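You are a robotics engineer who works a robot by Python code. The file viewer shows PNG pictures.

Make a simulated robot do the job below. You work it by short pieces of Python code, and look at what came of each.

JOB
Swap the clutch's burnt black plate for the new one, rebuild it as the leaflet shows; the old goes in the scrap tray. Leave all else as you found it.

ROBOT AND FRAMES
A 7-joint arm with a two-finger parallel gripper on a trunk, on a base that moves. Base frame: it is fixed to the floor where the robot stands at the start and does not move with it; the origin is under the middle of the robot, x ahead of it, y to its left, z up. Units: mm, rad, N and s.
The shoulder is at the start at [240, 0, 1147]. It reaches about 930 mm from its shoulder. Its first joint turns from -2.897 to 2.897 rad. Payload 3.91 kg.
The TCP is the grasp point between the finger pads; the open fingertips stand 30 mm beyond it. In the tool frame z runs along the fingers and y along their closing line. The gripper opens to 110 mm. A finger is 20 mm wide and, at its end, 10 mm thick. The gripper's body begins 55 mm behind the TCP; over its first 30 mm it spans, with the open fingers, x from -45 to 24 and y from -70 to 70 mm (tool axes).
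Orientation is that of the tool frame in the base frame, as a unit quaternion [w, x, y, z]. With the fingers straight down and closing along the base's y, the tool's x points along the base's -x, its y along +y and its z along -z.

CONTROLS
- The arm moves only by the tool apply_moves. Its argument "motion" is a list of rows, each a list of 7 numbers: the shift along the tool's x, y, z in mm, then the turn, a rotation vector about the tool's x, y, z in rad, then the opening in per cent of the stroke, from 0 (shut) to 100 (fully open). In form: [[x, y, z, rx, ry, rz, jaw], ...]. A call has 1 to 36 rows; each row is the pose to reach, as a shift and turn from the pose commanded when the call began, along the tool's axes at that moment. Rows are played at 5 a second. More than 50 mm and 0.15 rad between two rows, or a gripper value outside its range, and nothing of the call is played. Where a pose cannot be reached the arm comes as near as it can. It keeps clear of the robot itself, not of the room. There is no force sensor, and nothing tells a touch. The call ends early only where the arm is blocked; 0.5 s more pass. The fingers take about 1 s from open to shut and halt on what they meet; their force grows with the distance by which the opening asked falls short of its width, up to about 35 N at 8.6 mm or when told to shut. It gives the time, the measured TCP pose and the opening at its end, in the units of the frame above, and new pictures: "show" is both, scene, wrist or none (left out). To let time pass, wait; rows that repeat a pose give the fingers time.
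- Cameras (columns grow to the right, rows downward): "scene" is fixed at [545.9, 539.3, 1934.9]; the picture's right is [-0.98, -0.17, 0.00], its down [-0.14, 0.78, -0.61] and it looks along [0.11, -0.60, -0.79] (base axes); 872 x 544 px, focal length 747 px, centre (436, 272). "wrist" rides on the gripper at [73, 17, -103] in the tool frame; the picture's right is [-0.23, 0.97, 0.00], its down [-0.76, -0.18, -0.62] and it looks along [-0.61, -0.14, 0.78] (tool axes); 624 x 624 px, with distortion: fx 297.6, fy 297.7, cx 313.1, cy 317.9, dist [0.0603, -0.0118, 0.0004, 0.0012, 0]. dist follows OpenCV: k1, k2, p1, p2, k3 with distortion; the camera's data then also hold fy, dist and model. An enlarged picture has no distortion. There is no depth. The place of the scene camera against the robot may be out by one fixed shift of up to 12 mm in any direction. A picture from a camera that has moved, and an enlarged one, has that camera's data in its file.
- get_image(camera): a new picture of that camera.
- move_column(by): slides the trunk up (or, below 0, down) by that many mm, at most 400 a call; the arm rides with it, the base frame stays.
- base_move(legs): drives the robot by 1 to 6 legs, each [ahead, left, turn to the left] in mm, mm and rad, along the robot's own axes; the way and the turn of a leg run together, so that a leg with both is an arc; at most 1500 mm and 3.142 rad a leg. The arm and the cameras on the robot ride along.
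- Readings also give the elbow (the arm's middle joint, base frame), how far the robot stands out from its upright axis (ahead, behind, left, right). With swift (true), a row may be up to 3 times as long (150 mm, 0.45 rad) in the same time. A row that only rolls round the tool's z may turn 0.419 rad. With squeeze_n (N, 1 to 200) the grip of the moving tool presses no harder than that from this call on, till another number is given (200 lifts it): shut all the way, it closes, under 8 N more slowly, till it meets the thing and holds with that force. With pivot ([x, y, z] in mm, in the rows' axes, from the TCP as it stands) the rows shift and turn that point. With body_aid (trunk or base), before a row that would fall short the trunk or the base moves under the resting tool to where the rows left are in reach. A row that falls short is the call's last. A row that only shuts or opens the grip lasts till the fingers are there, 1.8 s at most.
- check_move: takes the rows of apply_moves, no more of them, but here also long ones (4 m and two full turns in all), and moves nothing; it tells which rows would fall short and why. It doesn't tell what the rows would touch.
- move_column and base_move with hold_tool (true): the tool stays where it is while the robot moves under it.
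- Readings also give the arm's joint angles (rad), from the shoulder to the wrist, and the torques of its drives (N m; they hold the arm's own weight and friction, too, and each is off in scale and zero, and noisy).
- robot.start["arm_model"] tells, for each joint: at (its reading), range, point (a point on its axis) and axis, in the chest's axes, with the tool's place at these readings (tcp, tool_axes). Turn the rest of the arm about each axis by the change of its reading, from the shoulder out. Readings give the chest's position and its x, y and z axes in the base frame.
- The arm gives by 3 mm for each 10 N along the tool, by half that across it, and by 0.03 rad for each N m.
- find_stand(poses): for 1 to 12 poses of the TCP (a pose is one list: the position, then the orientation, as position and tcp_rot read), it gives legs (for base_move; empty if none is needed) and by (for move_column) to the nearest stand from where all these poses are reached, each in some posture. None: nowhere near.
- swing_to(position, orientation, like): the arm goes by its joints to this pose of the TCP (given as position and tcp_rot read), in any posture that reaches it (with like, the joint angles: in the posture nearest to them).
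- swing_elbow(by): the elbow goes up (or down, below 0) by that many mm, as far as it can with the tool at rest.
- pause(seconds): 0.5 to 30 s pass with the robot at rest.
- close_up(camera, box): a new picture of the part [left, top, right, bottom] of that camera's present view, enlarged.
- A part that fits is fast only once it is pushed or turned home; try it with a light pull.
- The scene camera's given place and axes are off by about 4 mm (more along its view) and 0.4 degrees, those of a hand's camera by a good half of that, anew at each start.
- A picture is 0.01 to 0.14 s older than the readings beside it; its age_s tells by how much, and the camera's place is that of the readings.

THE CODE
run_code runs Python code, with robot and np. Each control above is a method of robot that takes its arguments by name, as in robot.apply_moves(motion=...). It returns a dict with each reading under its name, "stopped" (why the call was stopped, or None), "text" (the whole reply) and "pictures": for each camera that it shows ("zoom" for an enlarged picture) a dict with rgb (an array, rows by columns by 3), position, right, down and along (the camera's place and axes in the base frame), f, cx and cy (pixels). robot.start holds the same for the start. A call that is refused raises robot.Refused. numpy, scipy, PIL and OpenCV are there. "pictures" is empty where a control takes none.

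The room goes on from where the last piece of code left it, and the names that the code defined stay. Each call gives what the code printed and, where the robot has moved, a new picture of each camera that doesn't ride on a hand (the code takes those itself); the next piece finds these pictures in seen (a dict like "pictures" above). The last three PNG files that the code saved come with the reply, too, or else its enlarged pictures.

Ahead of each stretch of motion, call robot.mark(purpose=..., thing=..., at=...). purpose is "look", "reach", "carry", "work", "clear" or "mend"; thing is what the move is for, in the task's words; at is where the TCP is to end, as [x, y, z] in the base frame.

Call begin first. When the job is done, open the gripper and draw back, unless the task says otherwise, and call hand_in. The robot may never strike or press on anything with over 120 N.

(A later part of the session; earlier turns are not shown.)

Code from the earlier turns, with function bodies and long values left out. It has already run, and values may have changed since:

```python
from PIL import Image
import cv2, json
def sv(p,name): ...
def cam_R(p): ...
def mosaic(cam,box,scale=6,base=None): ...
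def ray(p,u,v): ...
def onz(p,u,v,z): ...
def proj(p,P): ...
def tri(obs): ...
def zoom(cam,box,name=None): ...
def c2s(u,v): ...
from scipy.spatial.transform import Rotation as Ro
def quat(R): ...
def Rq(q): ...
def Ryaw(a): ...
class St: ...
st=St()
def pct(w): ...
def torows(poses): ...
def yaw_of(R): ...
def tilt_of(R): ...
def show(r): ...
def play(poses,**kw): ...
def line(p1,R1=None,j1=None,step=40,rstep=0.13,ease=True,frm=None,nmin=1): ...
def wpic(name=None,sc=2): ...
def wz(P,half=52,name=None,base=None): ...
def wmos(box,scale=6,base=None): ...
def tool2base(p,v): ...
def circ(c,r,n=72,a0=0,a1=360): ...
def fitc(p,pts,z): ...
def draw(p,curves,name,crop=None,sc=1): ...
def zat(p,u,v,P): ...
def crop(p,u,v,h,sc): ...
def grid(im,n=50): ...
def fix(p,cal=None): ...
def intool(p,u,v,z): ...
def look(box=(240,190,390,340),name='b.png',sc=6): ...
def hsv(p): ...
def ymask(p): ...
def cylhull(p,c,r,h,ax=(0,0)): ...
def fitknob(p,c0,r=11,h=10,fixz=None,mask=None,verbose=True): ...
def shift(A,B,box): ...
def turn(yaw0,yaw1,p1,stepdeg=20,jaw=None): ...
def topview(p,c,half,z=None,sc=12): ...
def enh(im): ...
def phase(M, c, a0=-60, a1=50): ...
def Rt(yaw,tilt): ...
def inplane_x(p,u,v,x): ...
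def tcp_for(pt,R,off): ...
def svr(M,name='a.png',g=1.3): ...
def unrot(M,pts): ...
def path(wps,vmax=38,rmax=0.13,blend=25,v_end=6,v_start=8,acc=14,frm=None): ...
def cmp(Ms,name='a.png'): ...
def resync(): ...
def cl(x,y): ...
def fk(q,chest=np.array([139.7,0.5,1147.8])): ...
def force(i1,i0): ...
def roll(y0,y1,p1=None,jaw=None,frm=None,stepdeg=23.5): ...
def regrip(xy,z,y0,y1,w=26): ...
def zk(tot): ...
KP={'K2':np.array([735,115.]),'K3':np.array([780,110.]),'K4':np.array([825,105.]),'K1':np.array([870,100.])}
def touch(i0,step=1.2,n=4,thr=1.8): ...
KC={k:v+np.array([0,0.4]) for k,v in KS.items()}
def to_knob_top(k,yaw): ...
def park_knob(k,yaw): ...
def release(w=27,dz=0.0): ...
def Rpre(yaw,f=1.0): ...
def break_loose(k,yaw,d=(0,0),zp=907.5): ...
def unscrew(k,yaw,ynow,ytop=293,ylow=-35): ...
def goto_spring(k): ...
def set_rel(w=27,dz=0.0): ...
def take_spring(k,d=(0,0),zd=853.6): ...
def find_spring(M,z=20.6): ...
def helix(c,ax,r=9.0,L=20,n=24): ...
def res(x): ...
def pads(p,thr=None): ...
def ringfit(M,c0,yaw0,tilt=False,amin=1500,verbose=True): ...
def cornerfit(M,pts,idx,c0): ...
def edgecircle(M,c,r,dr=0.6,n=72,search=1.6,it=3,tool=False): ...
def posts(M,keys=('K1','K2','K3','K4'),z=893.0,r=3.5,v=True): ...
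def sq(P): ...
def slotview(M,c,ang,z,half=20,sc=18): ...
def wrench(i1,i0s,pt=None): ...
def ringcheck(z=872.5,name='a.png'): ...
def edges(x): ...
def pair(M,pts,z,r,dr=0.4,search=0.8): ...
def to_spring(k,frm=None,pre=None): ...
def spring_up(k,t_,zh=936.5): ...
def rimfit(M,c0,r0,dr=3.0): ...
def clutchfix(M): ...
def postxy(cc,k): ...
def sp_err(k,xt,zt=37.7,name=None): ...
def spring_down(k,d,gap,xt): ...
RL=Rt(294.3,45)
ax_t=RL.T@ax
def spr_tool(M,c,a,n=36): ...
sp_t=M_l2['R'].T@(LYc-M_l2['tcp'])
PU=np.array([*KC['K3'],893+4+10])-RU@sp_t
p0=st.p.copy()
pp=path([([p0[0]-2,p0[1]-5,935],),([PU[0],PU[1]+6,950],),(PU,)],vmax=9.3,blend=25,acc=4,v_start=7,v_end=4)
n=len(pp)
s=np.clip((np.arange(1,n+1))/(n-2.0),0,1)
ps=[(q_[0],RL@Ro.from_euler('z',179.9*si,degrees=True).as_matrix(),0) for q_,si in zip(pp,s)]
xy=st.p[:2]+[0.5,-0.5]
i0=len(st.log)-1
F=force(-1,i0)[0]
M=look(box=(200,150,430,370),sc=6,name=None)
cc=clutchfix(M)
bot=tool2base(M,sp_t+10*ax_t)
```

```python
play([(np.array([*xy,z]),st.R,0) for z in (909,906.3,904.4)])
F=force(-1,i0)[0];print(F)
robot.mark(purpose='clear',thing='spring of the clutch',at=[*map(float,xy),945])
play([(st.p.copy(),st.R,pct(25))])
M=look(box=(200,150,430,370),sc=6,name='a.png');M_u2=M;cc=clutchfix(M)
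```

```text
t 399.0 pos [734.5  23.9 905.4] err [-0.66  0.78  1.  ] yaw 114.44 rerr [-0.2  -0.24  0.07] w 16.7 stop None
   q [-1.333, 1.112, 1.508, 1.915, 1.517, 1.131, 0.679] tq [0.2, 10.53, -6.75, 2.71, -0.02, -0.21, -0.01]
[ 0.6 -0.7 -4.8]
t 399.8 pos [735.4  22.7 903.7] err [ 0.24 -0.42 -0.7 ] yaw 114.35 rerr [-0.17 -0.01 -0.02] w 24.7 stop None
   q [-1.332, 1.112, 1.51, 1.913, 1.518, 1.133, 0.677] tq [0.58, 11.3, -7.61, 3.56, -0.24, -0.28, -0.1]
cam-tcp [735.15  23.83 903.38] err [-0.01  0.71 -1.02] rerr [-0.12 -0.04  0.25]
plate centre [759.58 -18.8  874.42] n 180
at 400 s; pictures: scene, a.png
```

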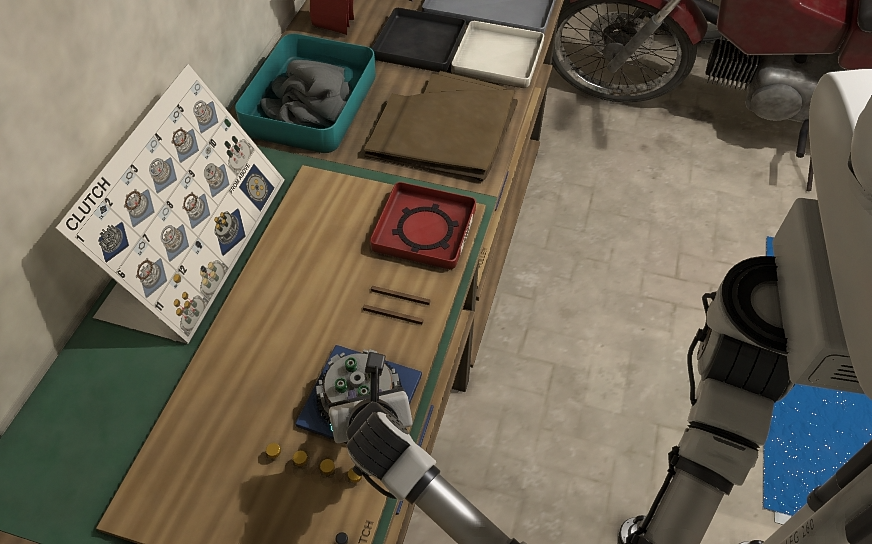

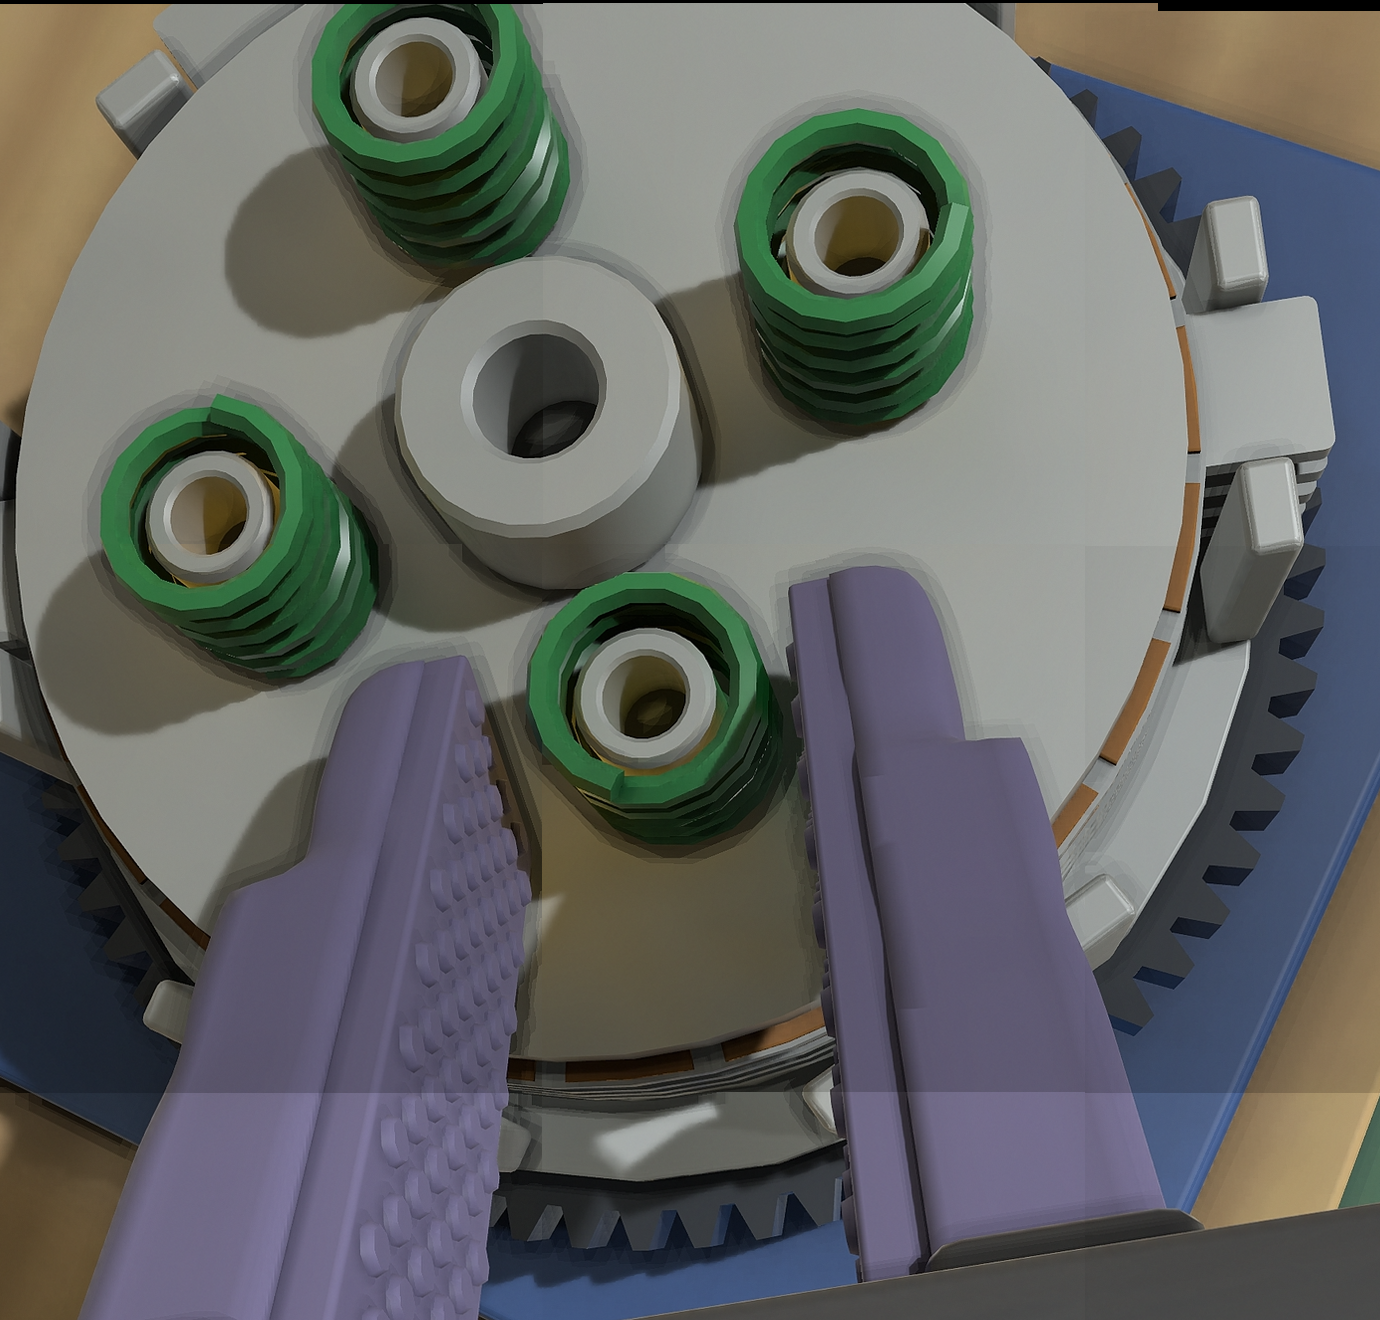

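```python
KP['K1']=np.array([870.3,98.3]);KP['K2']=np.array([734.6,114.6])
ZK=851.6
k='K3';t=KP[k];p0=st.p.copy()
robot.mark(purpose='reach',thing='knob of the clutch',at=[*map(float,t),ZK])
b=-st.R[:,2]*0.5+np.array([0,0,0.7])
ps=[(p0+b*5,st.R,st.jaw),(p0+b*16,st.R,st.jaw)]
ps+=path([(p0+b*42,),([t[0]-5,t[1]-8,925],Ryaw(190),pct(29)),([*t,890],Ryaw(200)),([*t,ZK],)],frm=ps[-1],vmax=40,rmax=0.145,blend=18,v_start=14,v_end=4)
print([q_[0].round().tolist() for q_ in ps])
print(robot.check_move(motion=torows(ps))['text'])
play(ps)
M=look();M_k=M
```

```text
[[734.0, 25.0, 910.0], [733.0, 28.0, 921.0], [730.0, 34.0, 940.0], [734.0, 43.0, 946.0], [736.0, 46.0, 945.0], [740.0, 52.0, 943.0], [744.0, 58.0, 941.0], [748.0, 64.0, 939.0], [752.0, 70.0, 937.0], [756.0, 75.0, 935.0], [760.0, 81.0, 932.0], [765.0, 87.0, 930.0], [768.0, 92.0, 929.0], [770.0, 95.0, 927.0], [777.0, 105.0, 911.0], [780.0, 110.0, 884.0], [780.0, 110.0, 862.0], [780.0, 110.0, 852.0]]
every row is in reach
t 403.9 pos [780.3 109.4 850.1] err [ 0.3 -0.6 -1.5] yaw -159.96 rerr [-0.02  0.11  0.04] w 28.7 stop None
   q [-0.993, 1.429, 1.656, 1.573, 1.71, 1.489, -0.939] tq [0.5, 16.04, -9.47, 1.34, -0.02, 0.06, -0.03]
cam-tcp [779.68 108.96 849.58] err [-0.32 -1.04 -2.02] rerr [-0.    0.13  0.09]
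at 404 s; pictures: scene, b.png
```

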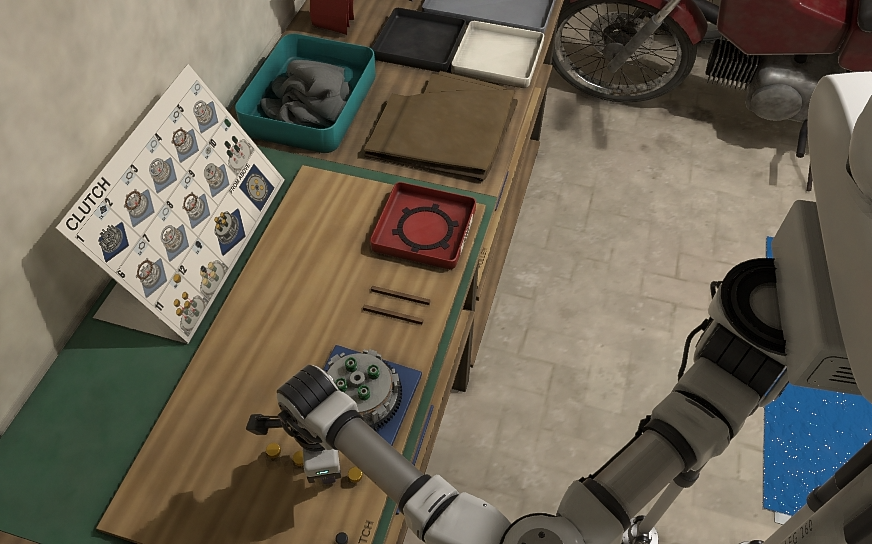

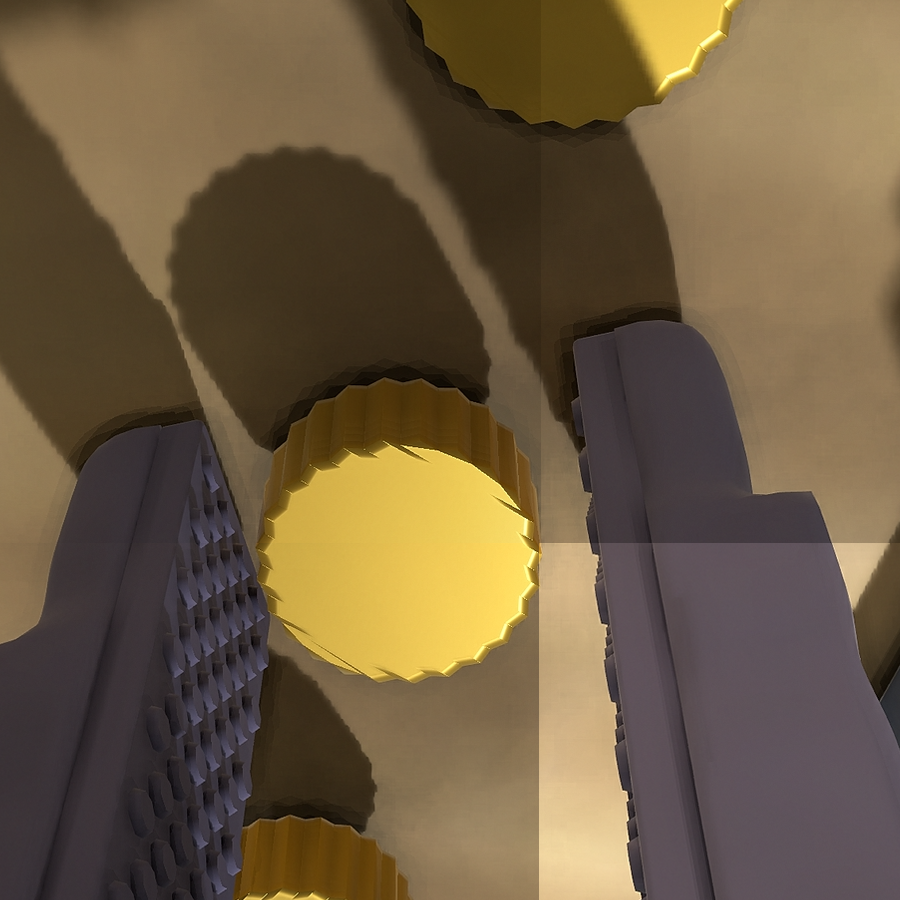

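```python
def find_knob(M,z):
    m=cv2.morphologyEx(ymask(M),cv2.MORPH_CLOSE,np.ones((7,7),np.uint8));m=cv2.morphologyEx(m,cv2.MORPH_OPEN,np.ones((5,5),np.uint8))
    n,lab,stt,_=cv2.connectedComponentsWithStats(m)
    u0,v0=proj(M,tool2base(M,[0,0,z]))[0].round().astype(int)
    x,y,w,h,_=stt[lab[v0,u0]]
    u=x+w/2;v=y+h-121.5
    t=intool(M,u,v,z);print('knob px',u,v,'w',w,'tool',t.round(2));return t
YT=290
def knob_up(k,t_,zh=937.0,yaw=YT):
    p=st.p+st.R@np.array([np.clip(t_[0]*0.8,-2,2),t_[1],0])
    ps=[(p,st.R,st.jaw),(p,st.R,0)] if np.hypot(t_[0],t_[1])>0.7 else [(st.p.copy(),st.R,0)]
    r=play(ps,squeeze_n=200);p=st.p.copy()
    assert 19<r['gripper_width']<23
    xy=KC[k]
    robot.mark(purpose='carry',thing='knob of the clutch',at=[*map(float,xy),928])
    y0=np.degrees(np.arctan2(-st.R[1,0],-st.R[0,0]))%360
    if y0>300:y0-=360
    pp=[(p+[0,0,5],st.R,0)]
    nrot=int(np.ceil(abs(yaw-y0)/8.4))
    for vm in np.arange(42,5,-0.5):
        q_=path([([p[0],p[1],958],),([*xy,970],),([*xy,zh],)],frm=pp[-1],vmax=vm,blend=26,acc=12,v_start=min(9,vm),v_end=4)
        if len(q_)>=nrot+1: break
    n=len(q_);ps=pp+[(a[0],Ryaw(y0+(yaw-y0)*min(1,(i+1)/(n-1))),0) for i,a in enumerate(q_)]
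    r=play(ps)
    assert 19<r['gripper_width']<23
t_=find_knob(M_k,18.4)
knob_up('K3',t_)
M=look(box=(215,140,415,365),sc=6,name='b.png');M_kh=M
```

```text
knob px 399.0 558.5 w 284 tool [ 0.68 -0.84 18.4 ]
t 404.7 pos [780.6 110.  850.3] err [ 0.37 -0.98 -1.3 ] yaw -159.96 rerr [-0.02  0.11  0.04] w 20.1 stop None
   q [-0.995, 1.431, 1.656, 1.573, 1.709, 1.489, -0.937] tq [0.56, 16.3, -9.43, 1.23, 0.02, -0.01, -0.03]
t 407.7 pos [742.1   4.8 936. ] err [-0.94 -0.27 -1.  ] yaw -70.05 rerr [-0.13 -0.19 -0.05] w 20.1 stop None
   q [-0.911, 1.504, 1.538, 1.803, 1.627, 1.618, -2.805] tq [0.11, 14.22, -9.48, 1.05, 0.11, -0.03, -0.01]
cam-tcp [741.37   4.49 935.96] err [-1.67 -0.58 -1.04] rerr [-0.05  0.04 -0.13]
at 408 s; pictures: scene, b.png
```

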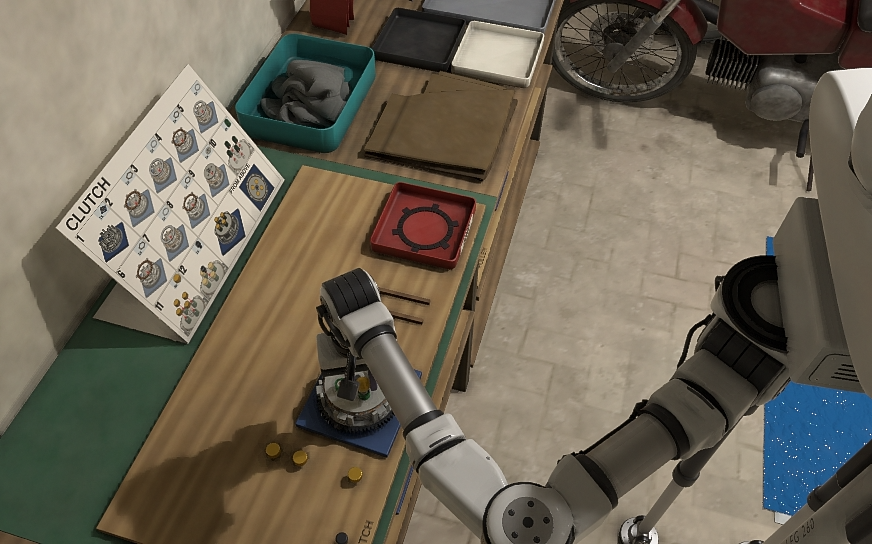

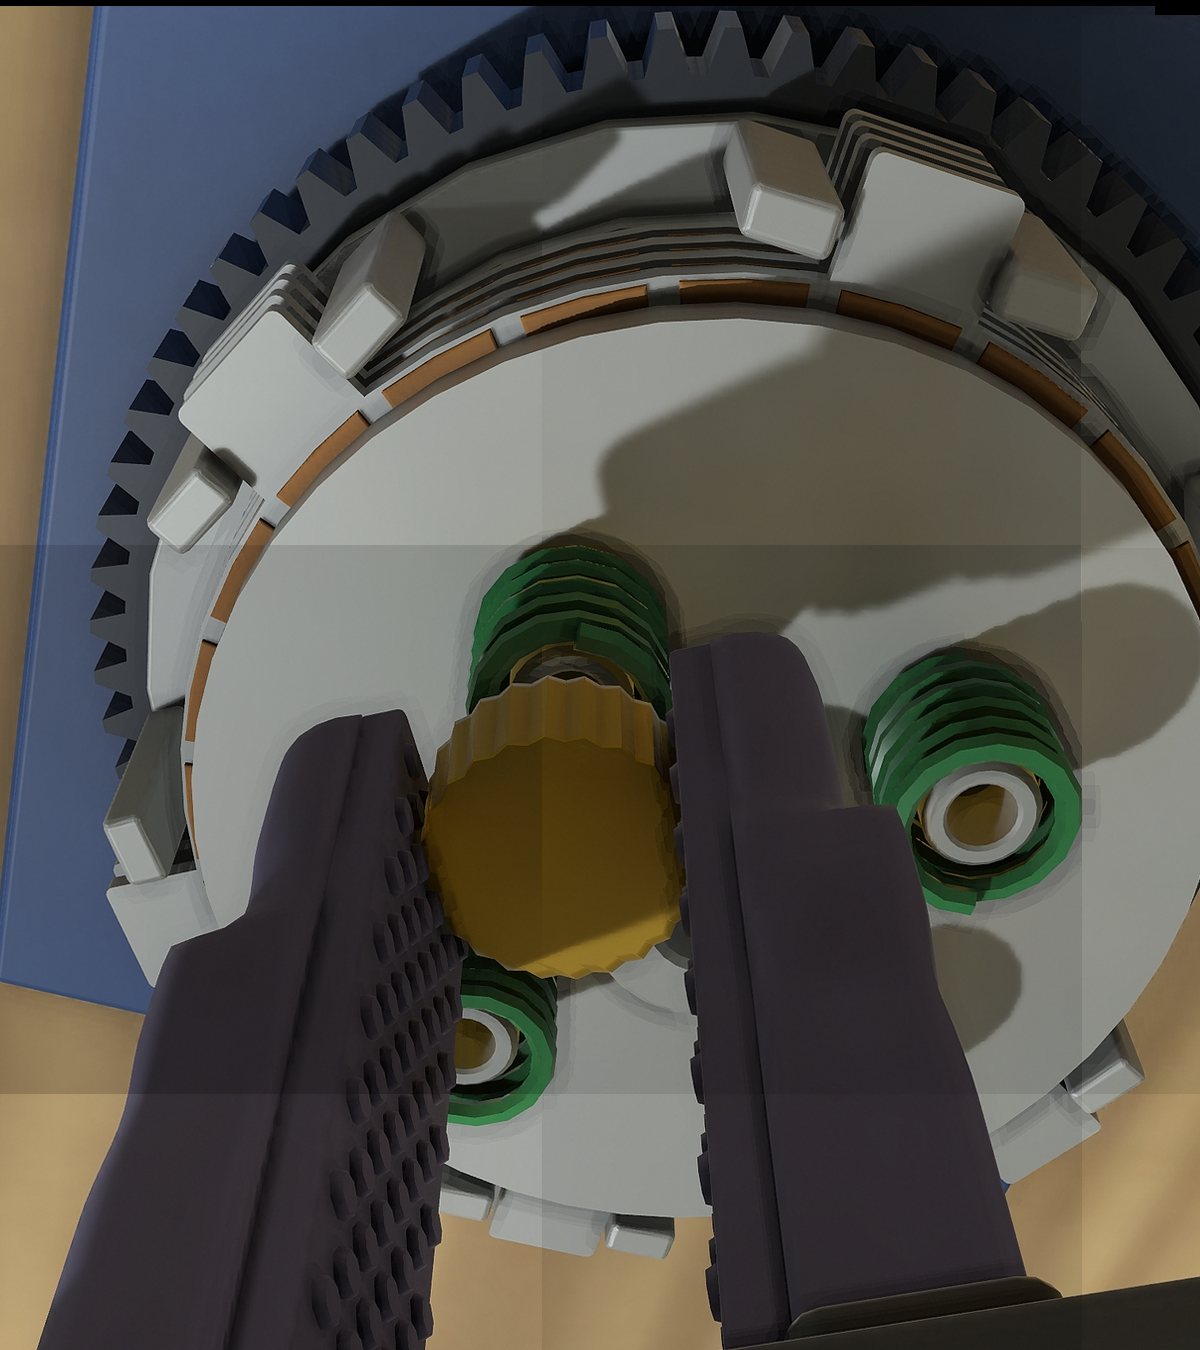

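```python
def kn_err(k,zt,M=None):
    M=M or look(box=(215,140,415,365),sc=6,name=None)
    cc=clutchfix(M);t=find_knob(M,zt)
    top=tool2base(M,[t[0],0,zt]);e=top[:2]-postxy(cc,k)-[-0.1,-0.2]
    print('knob-post',e.round(2),'top over plate',round(top[2]-cc[2],2));return e,top[2]-cc[2],M
e,h,_=kn_err('K3',18.6,M_kh)
assert np.linalg.norm(e)<2.6
xy=st.p[:2]-e*0.6
i0=len(st.log)-1
play([(np.array([*xy,z]),st.R,0) for z in (935,932.6,930.4,928.4)])
print(force(-1,i0))
e,h,M=kn_err('K3',18.6);sv(M,'a.png')
```

```text
plate centre [758.15 -18.75 874.4 ] n 203
knob px 552.0 855.5 w 260 tool [ 0.77 -0.59 18.6 ]
knob-post [-0.79  1.28] top over plate 42.96
t 408.9 pos [742.4   2.8 926.4] err [-1.11 -1.5  -2.  ] yaw -70.21 rerr [-0.16 -0.03 -0.21] w 20.1 stop None
   q [-0.908, 1.494, 1.552, 1.798, 1.641, 1.604, -2.801] tq [1.11, 14.45, -10.31, 0.45, 0.2, -0.24, -0.05]
(array([ 1.1, -0.5,  1.1]), array([ 0.73, -0.16, -0.13, -0.51, -0.03,  0.05, -0.04]))
cam-tcp [742.32   3.39 927.26] err [-1.2  -0.9  -1.14] rerr [-0.21  0.03 -0.26]
plate centre [758.32 -19.2  875.45] n 182
knob px 550.0 847.5 w 266 tool [ 1.5  -0.56 18.6 ]
knob-post [-0.26  1.28] top over plate 33.21
at 409 s; pictures: scene, a.png
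```

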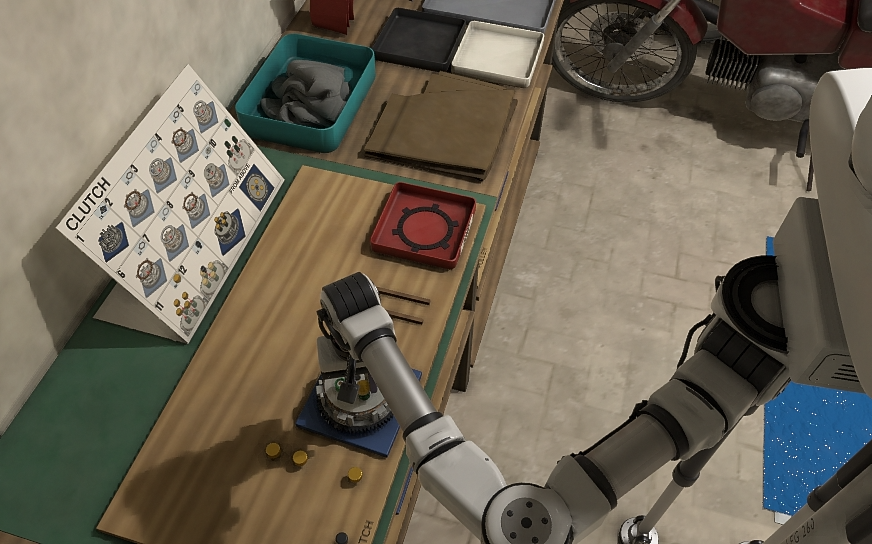

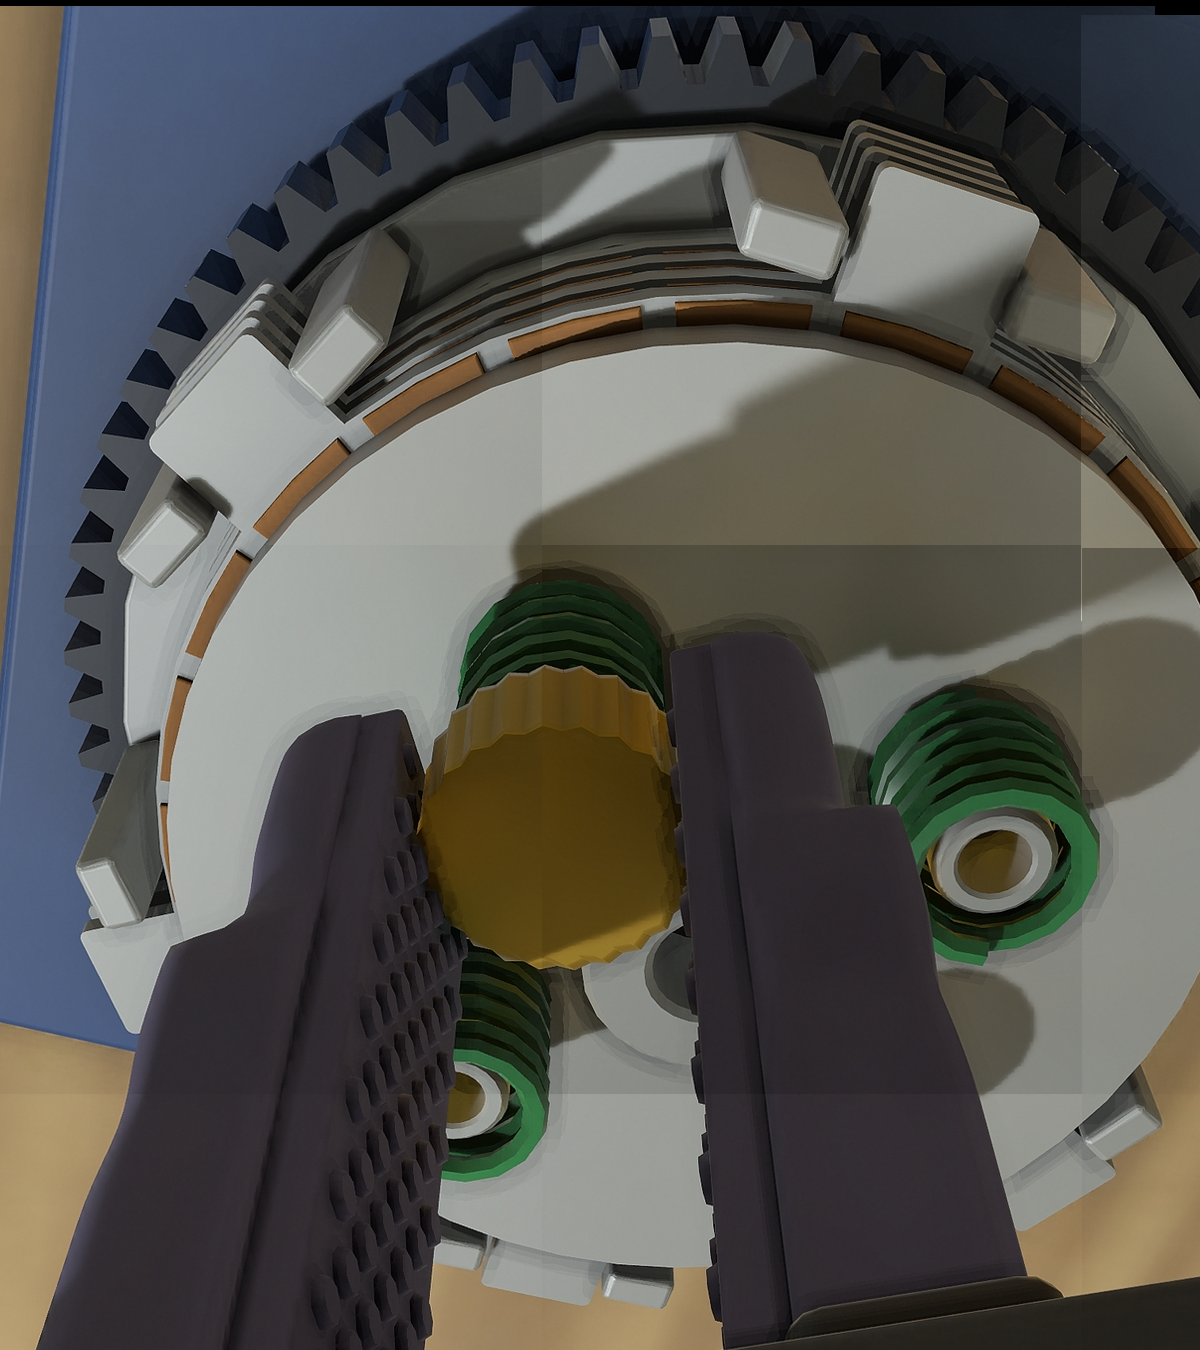

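```python
YL=-35
k='K3';xy=KC[k]+[0.2,-0.4]
robot.mark(purpose='work',thing='knob of the clutch',at=[*map(float,xy),925])
def stroke(xy,y0,y1,z0,z1,off=0.0,n=None):
    n=n or int(np.ceil(abs(y1-y0)/23.5));out=[]
    for i in range(1,n+1):
        y=y0+(y1-y0)*i/n;R=Ryaw(y)
        out.append((np.array([*xy,z0+(z1-z0)*i/n])-R@np.array([off,0,0]),R,0))
    return out
p=np.array([*xy,927.2])-st.R@np.array([0.6,0,0])
i0=len(st.log)-1
play([(p,st.R,0)]+stroke(xy,YT,YL,927.2,926.4,0.6))
print(force(-1,i0))
M=look(box=(215,140,415,365),sc=6,name='a.png');e,h,_=kn_err('K3',18.6,M)
```

```text
t 412.3 pos [743.4   4.6 926.4] err [-0.33  0.28  0.  ] yaw -35.17 rerr [-0.14 -0.07 -0.17] w 20.1 stop None
   q [-0.908, 1.576, 1.607, 1.798, 1.574, 1.532, 2.866] tq [2.55, 13.51, -9.28, 0.87, -0.23, -0.67, -0.02]
(array([-0.2, -2.4, -2.9]), array([ 0.21,  0.47,  0.24, -0.26, -0.04, -0.01,  0.03]))
cam-tcp [743.74   2.9  927.13] err [ 0.01 -1.43  0.73] rerr [-0.16 -0.08 -0.23]
plate centre [759.26 -20.09 876.14] n 178
knob px 554.5 845.5 w 261 tool [ 1.6  -0.18 18.6 ]
knob-post [-0.54  1.19] top over plate 32.39
at 412 s; pictures: scene, a.png
```

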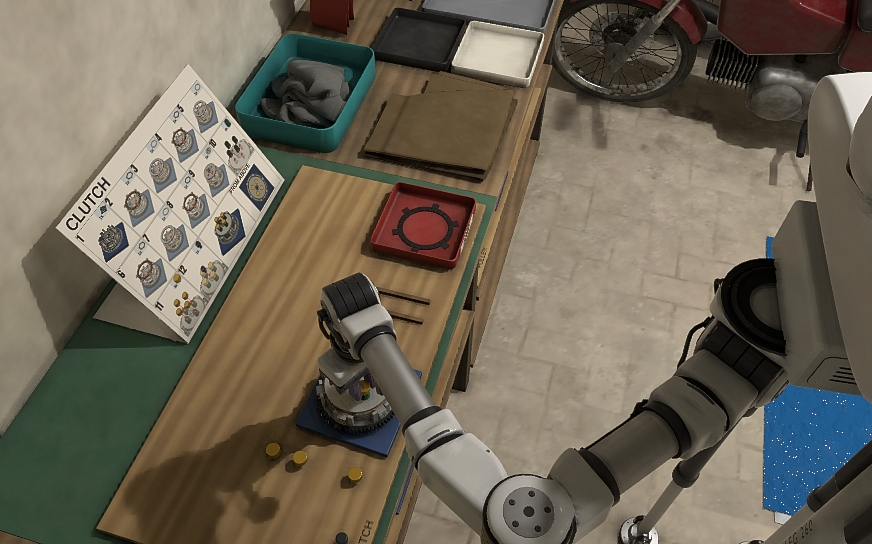

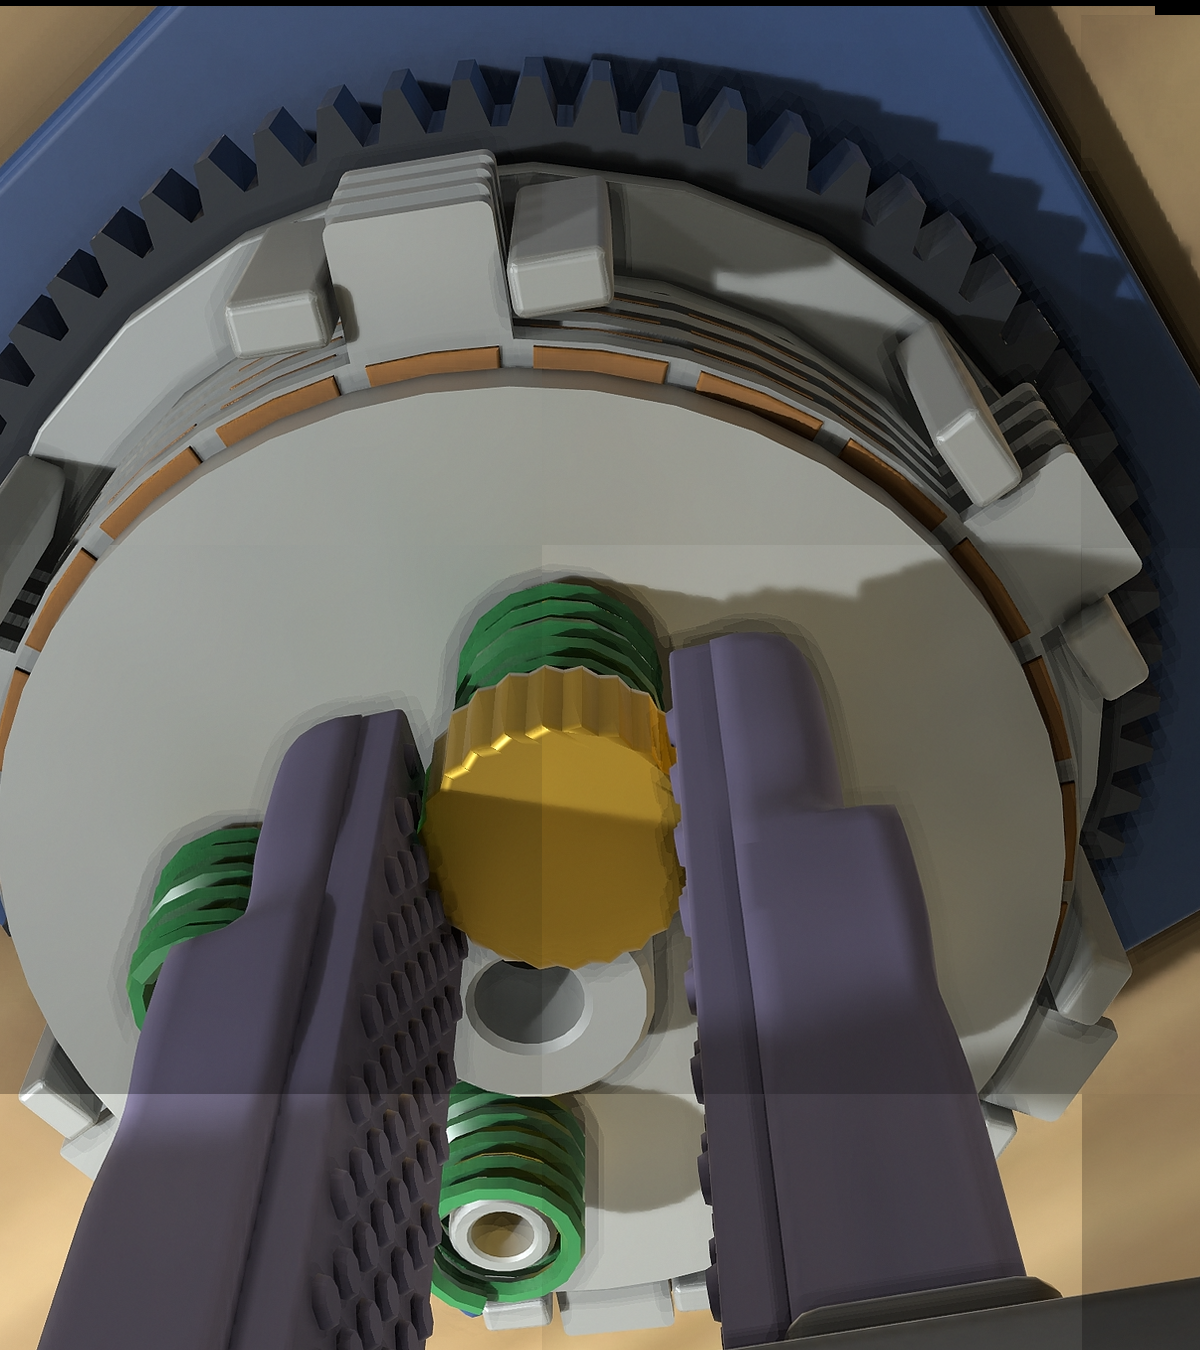

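```python
def knob_h(k,M=None,zt=19.5):
    M=M or look(box=(215,140,415,365),sc=6,name=None)
    cc=clutchfix(M)
    m=cv2.morphologyEx(ymask(M),cv2.MORPH_CLOSE,np.ones((7,7),np.uint8));m=cv2.morphologyEx(m,cv2.MORPH_OPEN,np.ones((5,5),np.uint8))
    n,lab,stt,_=cv2.connectedComponentsWithStats(m)
    u0,v0=proj(M,tool2base(M,[0,0,zt]))[0].round().astype(int)
    l=lab[v0,u0];col=np.nonzero((lab[:,u0-25:u0+25]==l).any(1))[0]
    X=zat(M,u0,col.max()-117,np.r_[postxy(cc,k)+[-0.1,-0.2],0])
    print(k,'top over plate',round(X[2]-cc[2],2),'tool z',round(M['tcp'][2]-X[2],2));return X[2]-cc[2],M
knob_h('K3',M)
zk=925.9
for s in range(3):
    ps=regrip(xy,zk,YL,YT)
    play(ps)
    i0=len(st.log)-1
    play(stroke(xy,YT,YL,zk,zk-0.72));zk-=0.72
    print(force(-1,i0));h,M=knob_h('K3')
    if abs(st.log[-1][6][6])>0.15: break
sv(M,'a.png')
```

```text
plate centre [759.26 -20.09 876.14] n 178
K3 top over plate 30.91 tool z 20.08
t 416.5 pos [742.2   3.7 924.6] err [-1.04 -0.97 -1.3 ] yaw -69.96 rerr [0.   0.   0.04] w 20.2 stop None
   q [-0.904, 1.662, 1.677, 1.799, 1.506, 1.445, -2.808] tq [0.13, 14.25, -9.43, -0.99, 0.37, -0.03, -0.01]
t 419.7 pos [742.9   4.  924.9] err [-0.34 -0.67 -0.28] yaw -35.17 rerr [ 0.11 -0.03 -0.17] w 20.2 stop None
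   q [-0.904, 1.621, 1.637, 1.798, 1.536, 1.496, 2.866] tq [1.83, 14.44, -10.35, -0.7, 0.35, -0.78, -0.01]
(array([ 1.9, -2.7,  0.5]), array([ 0.35,  0.25,  0.12,  0.13,  0.03,  0.01, -0.  ]))
cam-tcp [742.36   4.89 924.02] err [-0.87  0.23 -1.16] rerr [ 0.08  0.12 -0.15]
plate centre [758.32 -18.55 874.92] n 172
K3 top over plate 29.89 tool z 19.21
t 424.2 pos [743.1   3.5 924.6] err [-0.14 -1.17 -0.58] yaw -69.89 rerr [-0.13 -0.19  0.11] w 20.2 stop None
   q [-0.892, 1.742, 1.738, 1.799, 1.438, 1.368, -2.8] tq [0.13, 14.89, -9.8, -1.32, 0.35, -0.1, 0.02]
t 427.5 pos [742.7   3.3 924.3] err [-0.54 -1.37 -0.16] yaw -35.02 rerr [-0.03 -0.11 -0.02] w 20.1 stop None
   q [-0.904, 1.634, 1.646, 1.799, 1.527, 1.484, 2.864] tq [0.57, 14.39, -9.47, -0.39, 0.2, 0.05, -0.04]
(array([-1.1, -0.3, -0.6]), array([ 0.31, -0.08, -0.08,  0.53,  0.1 ,  0.03, -0.06]))
cam-tcp [742.87   4.01 923.71] err [-0.37 -0.66 -0.75] rerr [ 0.06  0.03 -0.1 ]
plate centre [758.58 -18.98 875.8 ] n 170
K3 top over plate 29.4 tool z 18.51
t 432.1 pos [742.3   3.4 924.8] err [-0.94 -1.27  0.34] yaw -69.96 rerr [ 0.06 -0.32  0.04] w 20.6 stop None
   q [-0.894, 1.747, 1.74, 1.805, 1.44, 1.363, -2.803] tq [0.88, 14.01, -9.19, -1.08, -0.06, 0.11, -0.01]
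t 435.6 pos [742.6   3.5 923.9] err [-0.64 -1.17  0.16] yaw -35.02 rerr [-0.11  0.03 -0.02] w 20.6 stop None
   q [-0.904, 1.632, 1.646, 1.798, 1.525, 1.484, 2.868] tq [0.1, 14.75, -10.69, -1.07, 0.57, -0.41, 0.07]
(array([ 3.1, -0.1,  1.8]), array([-0.87, -0.25, -0.19,  0.87,  0.09, -0.03,  0.08]))
cam-tcp [743.3    3.64 924.08] err [ 0.07 -1.03  0.34] rerr [-0.15 -0.04 -0.08]
plate centre [759.26 -19.46 876.93] n 151
K3 top over plate 28.05 tool z 19.09
at 436 s; pictures: scene, a.png
```

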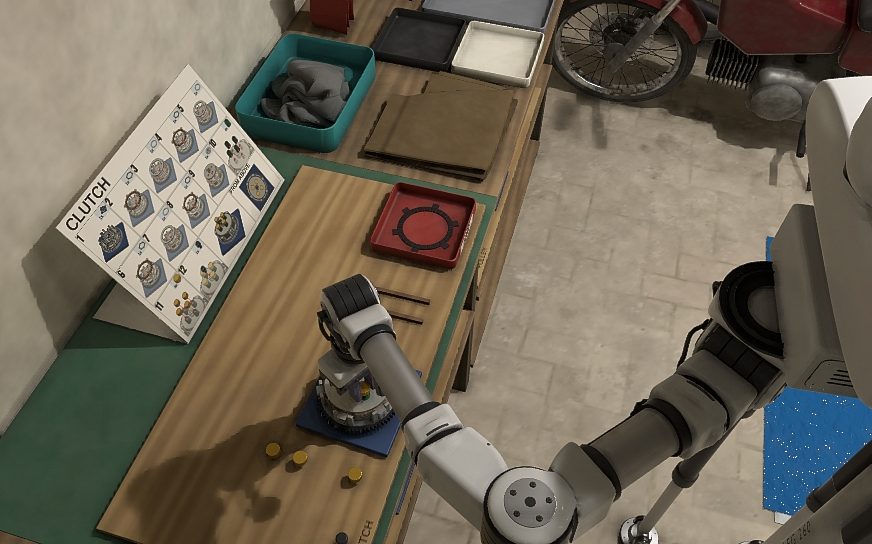

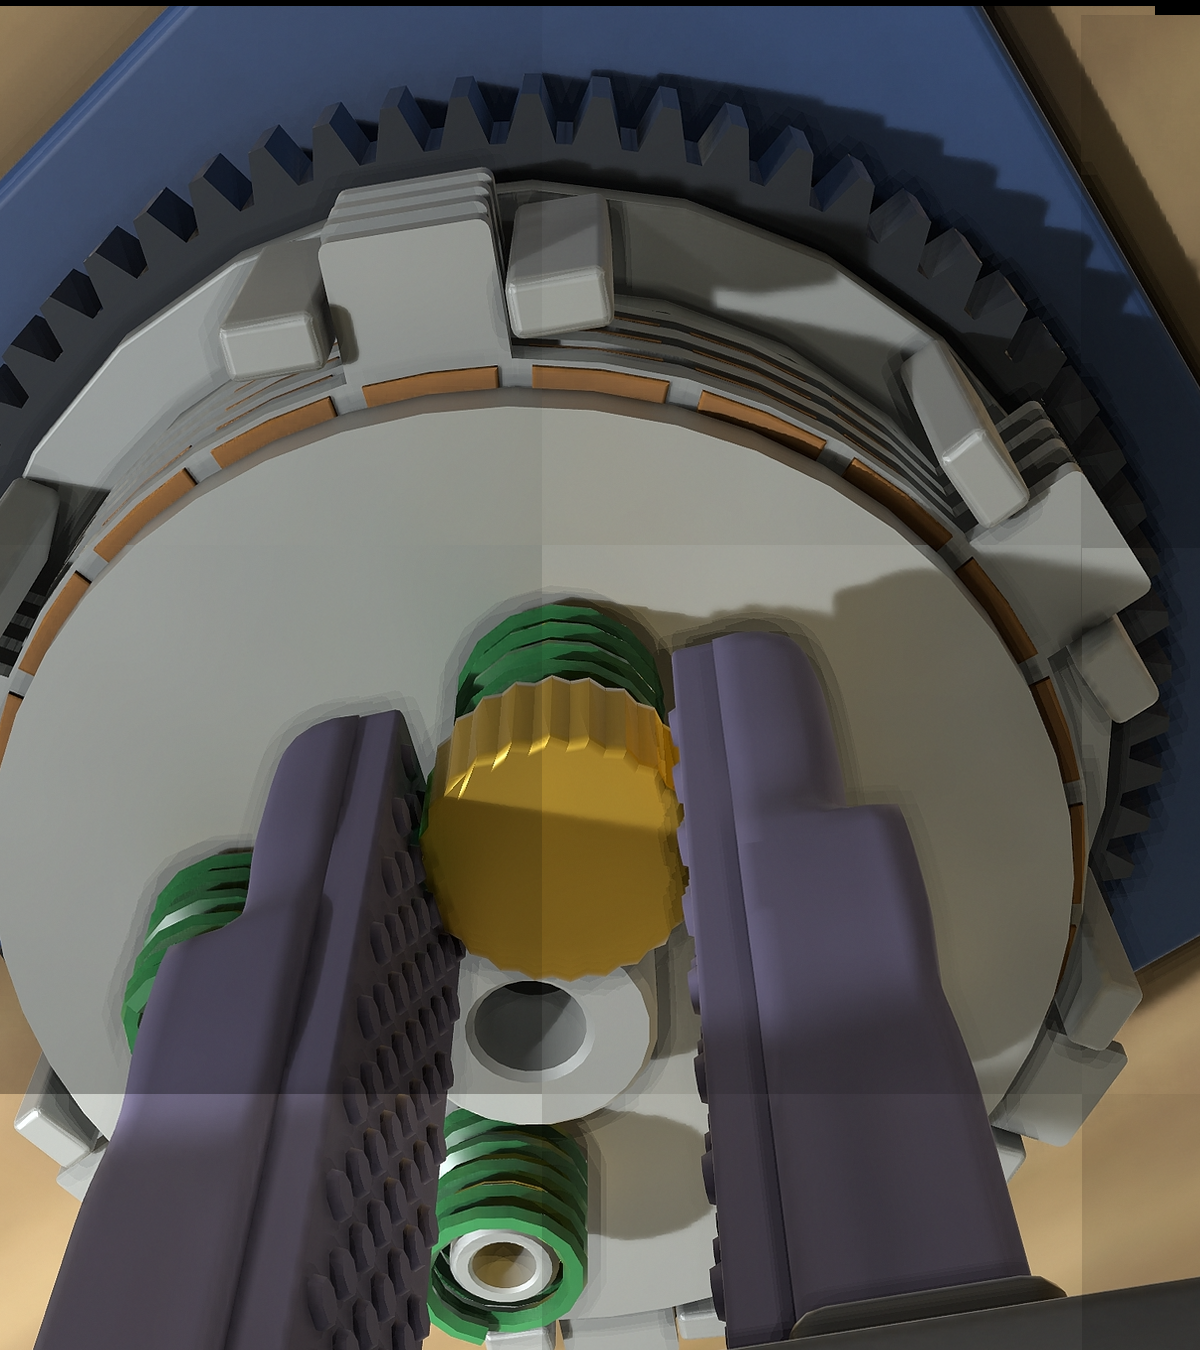

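```python
zk=924.0
play(regrip(xy,zk,YL,YT))
def teeth(M,zt=19.3):
    # phase of the knurl on the side of the head that faces the camera, in the hand's frame
    t=find_knob(M,zt);a=np.radians(np.arange(-42,48,0.5));out=[]
    for dz in (3.5,5,6.5,8):
        P=tool2base(M,np.stack([t[0]-0.4+10.6*np.cos(a),10.6*np.sin(a),0*a+zt+dz],1))
        uv=proj(M,P).astype(np.float32);out.append(cv2.remap(M['rgb'][...,0].astype(np.float32),uv[None,:,0],uv[None,:,1],cv2.INTER_LINEAR)[0])
    return np.mean(out,0)
A=look(name=None);Ms=[A]
y=YT
for d in (20,20,20):
    i0=len(st.log)-1
    play(stroke(xy,y,y-d,zk,zk-0.04,n=2));y-=d
    Ms.append(look(name=None))
    if st.log[-1][6][6]>0.19: break
Image.fromarray(np.clip(np.vstack([crop(m,410,420,130,3)[200:600] for m in Ms])*1.4,0,255).astype(np.uint8)).save('a.png')
```

```text
t 440.0 pos [742.6   3.2 924.6] err [-0.64 -1.47  0.6 ] yaw -69.96 rerr [0.16 0.03 0.04] w 20.6 stop None
   q [-0.888, 1.742, 1.744, 1.798, 1.44, 1.368, -2.801] tq [0.32, 15.02, -9.62, -1.25, 0.44, -0.15, -0.12]
cam-tcp [743.68   2.98 921.85] err [ 0.44 -1.68 -2.15] rerr [0.03 0.11 0.21]
t 440.8 pos [742.4   3.1 924.6] err [-0.84 -1.57  0.64] yaw -90.00 rerr [ 0.16 -0.    0.  ] w 20.3 stop None
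   q [-0.892, 1.726, 1.724, 1.799, 1.452, 1.389, -2.456] tq [-0.06, 14.5, -9.54, -0.85, 0.32, -0.08, 0.06]
cam-tcp [742.97   3.67 924.23] err [-0.27 -1.    0.27] rerr [-0.    0.08  0.09]
t 441.6 pos [742.2   3.2 924.5] err [-1.04 -1.47  0.54] yaw -109.70 rerr [0.  0.  0.3] w 20.3 stop None
   q [-0.894, 1.717, 1.716, 1.801, 1.461, 1.398, -2.112] tq [0.16, 13.98, -9.94, -0.72, 0.18, -0.07, 0.05]
cam-tcp [741.86   4.16 923.99] err [-1.38 -0.51  0.03] rerr [0.12 0.03 0.4 ]
t 442.3 pos [743.    4.2 923.7] err [-0.24 -0.47 -0.26] yaw -129.95 rerr [ 0.05 -0.1   0.05] w 20.3 stop None
   q [-0.897, 1.709, 1.709, 1.801, 1.468, 1.407, -1.763] tq [0.81, 14.02, -9.88, -0.97, 0.16, -0.06, 0.12]
cam-tcp [742.51   4.71 923.75] err [-0.73  0.04 -0.21] rerr [ 0.08 -0.08  0.28]
at 442 s; pictures: scene, a.png
```

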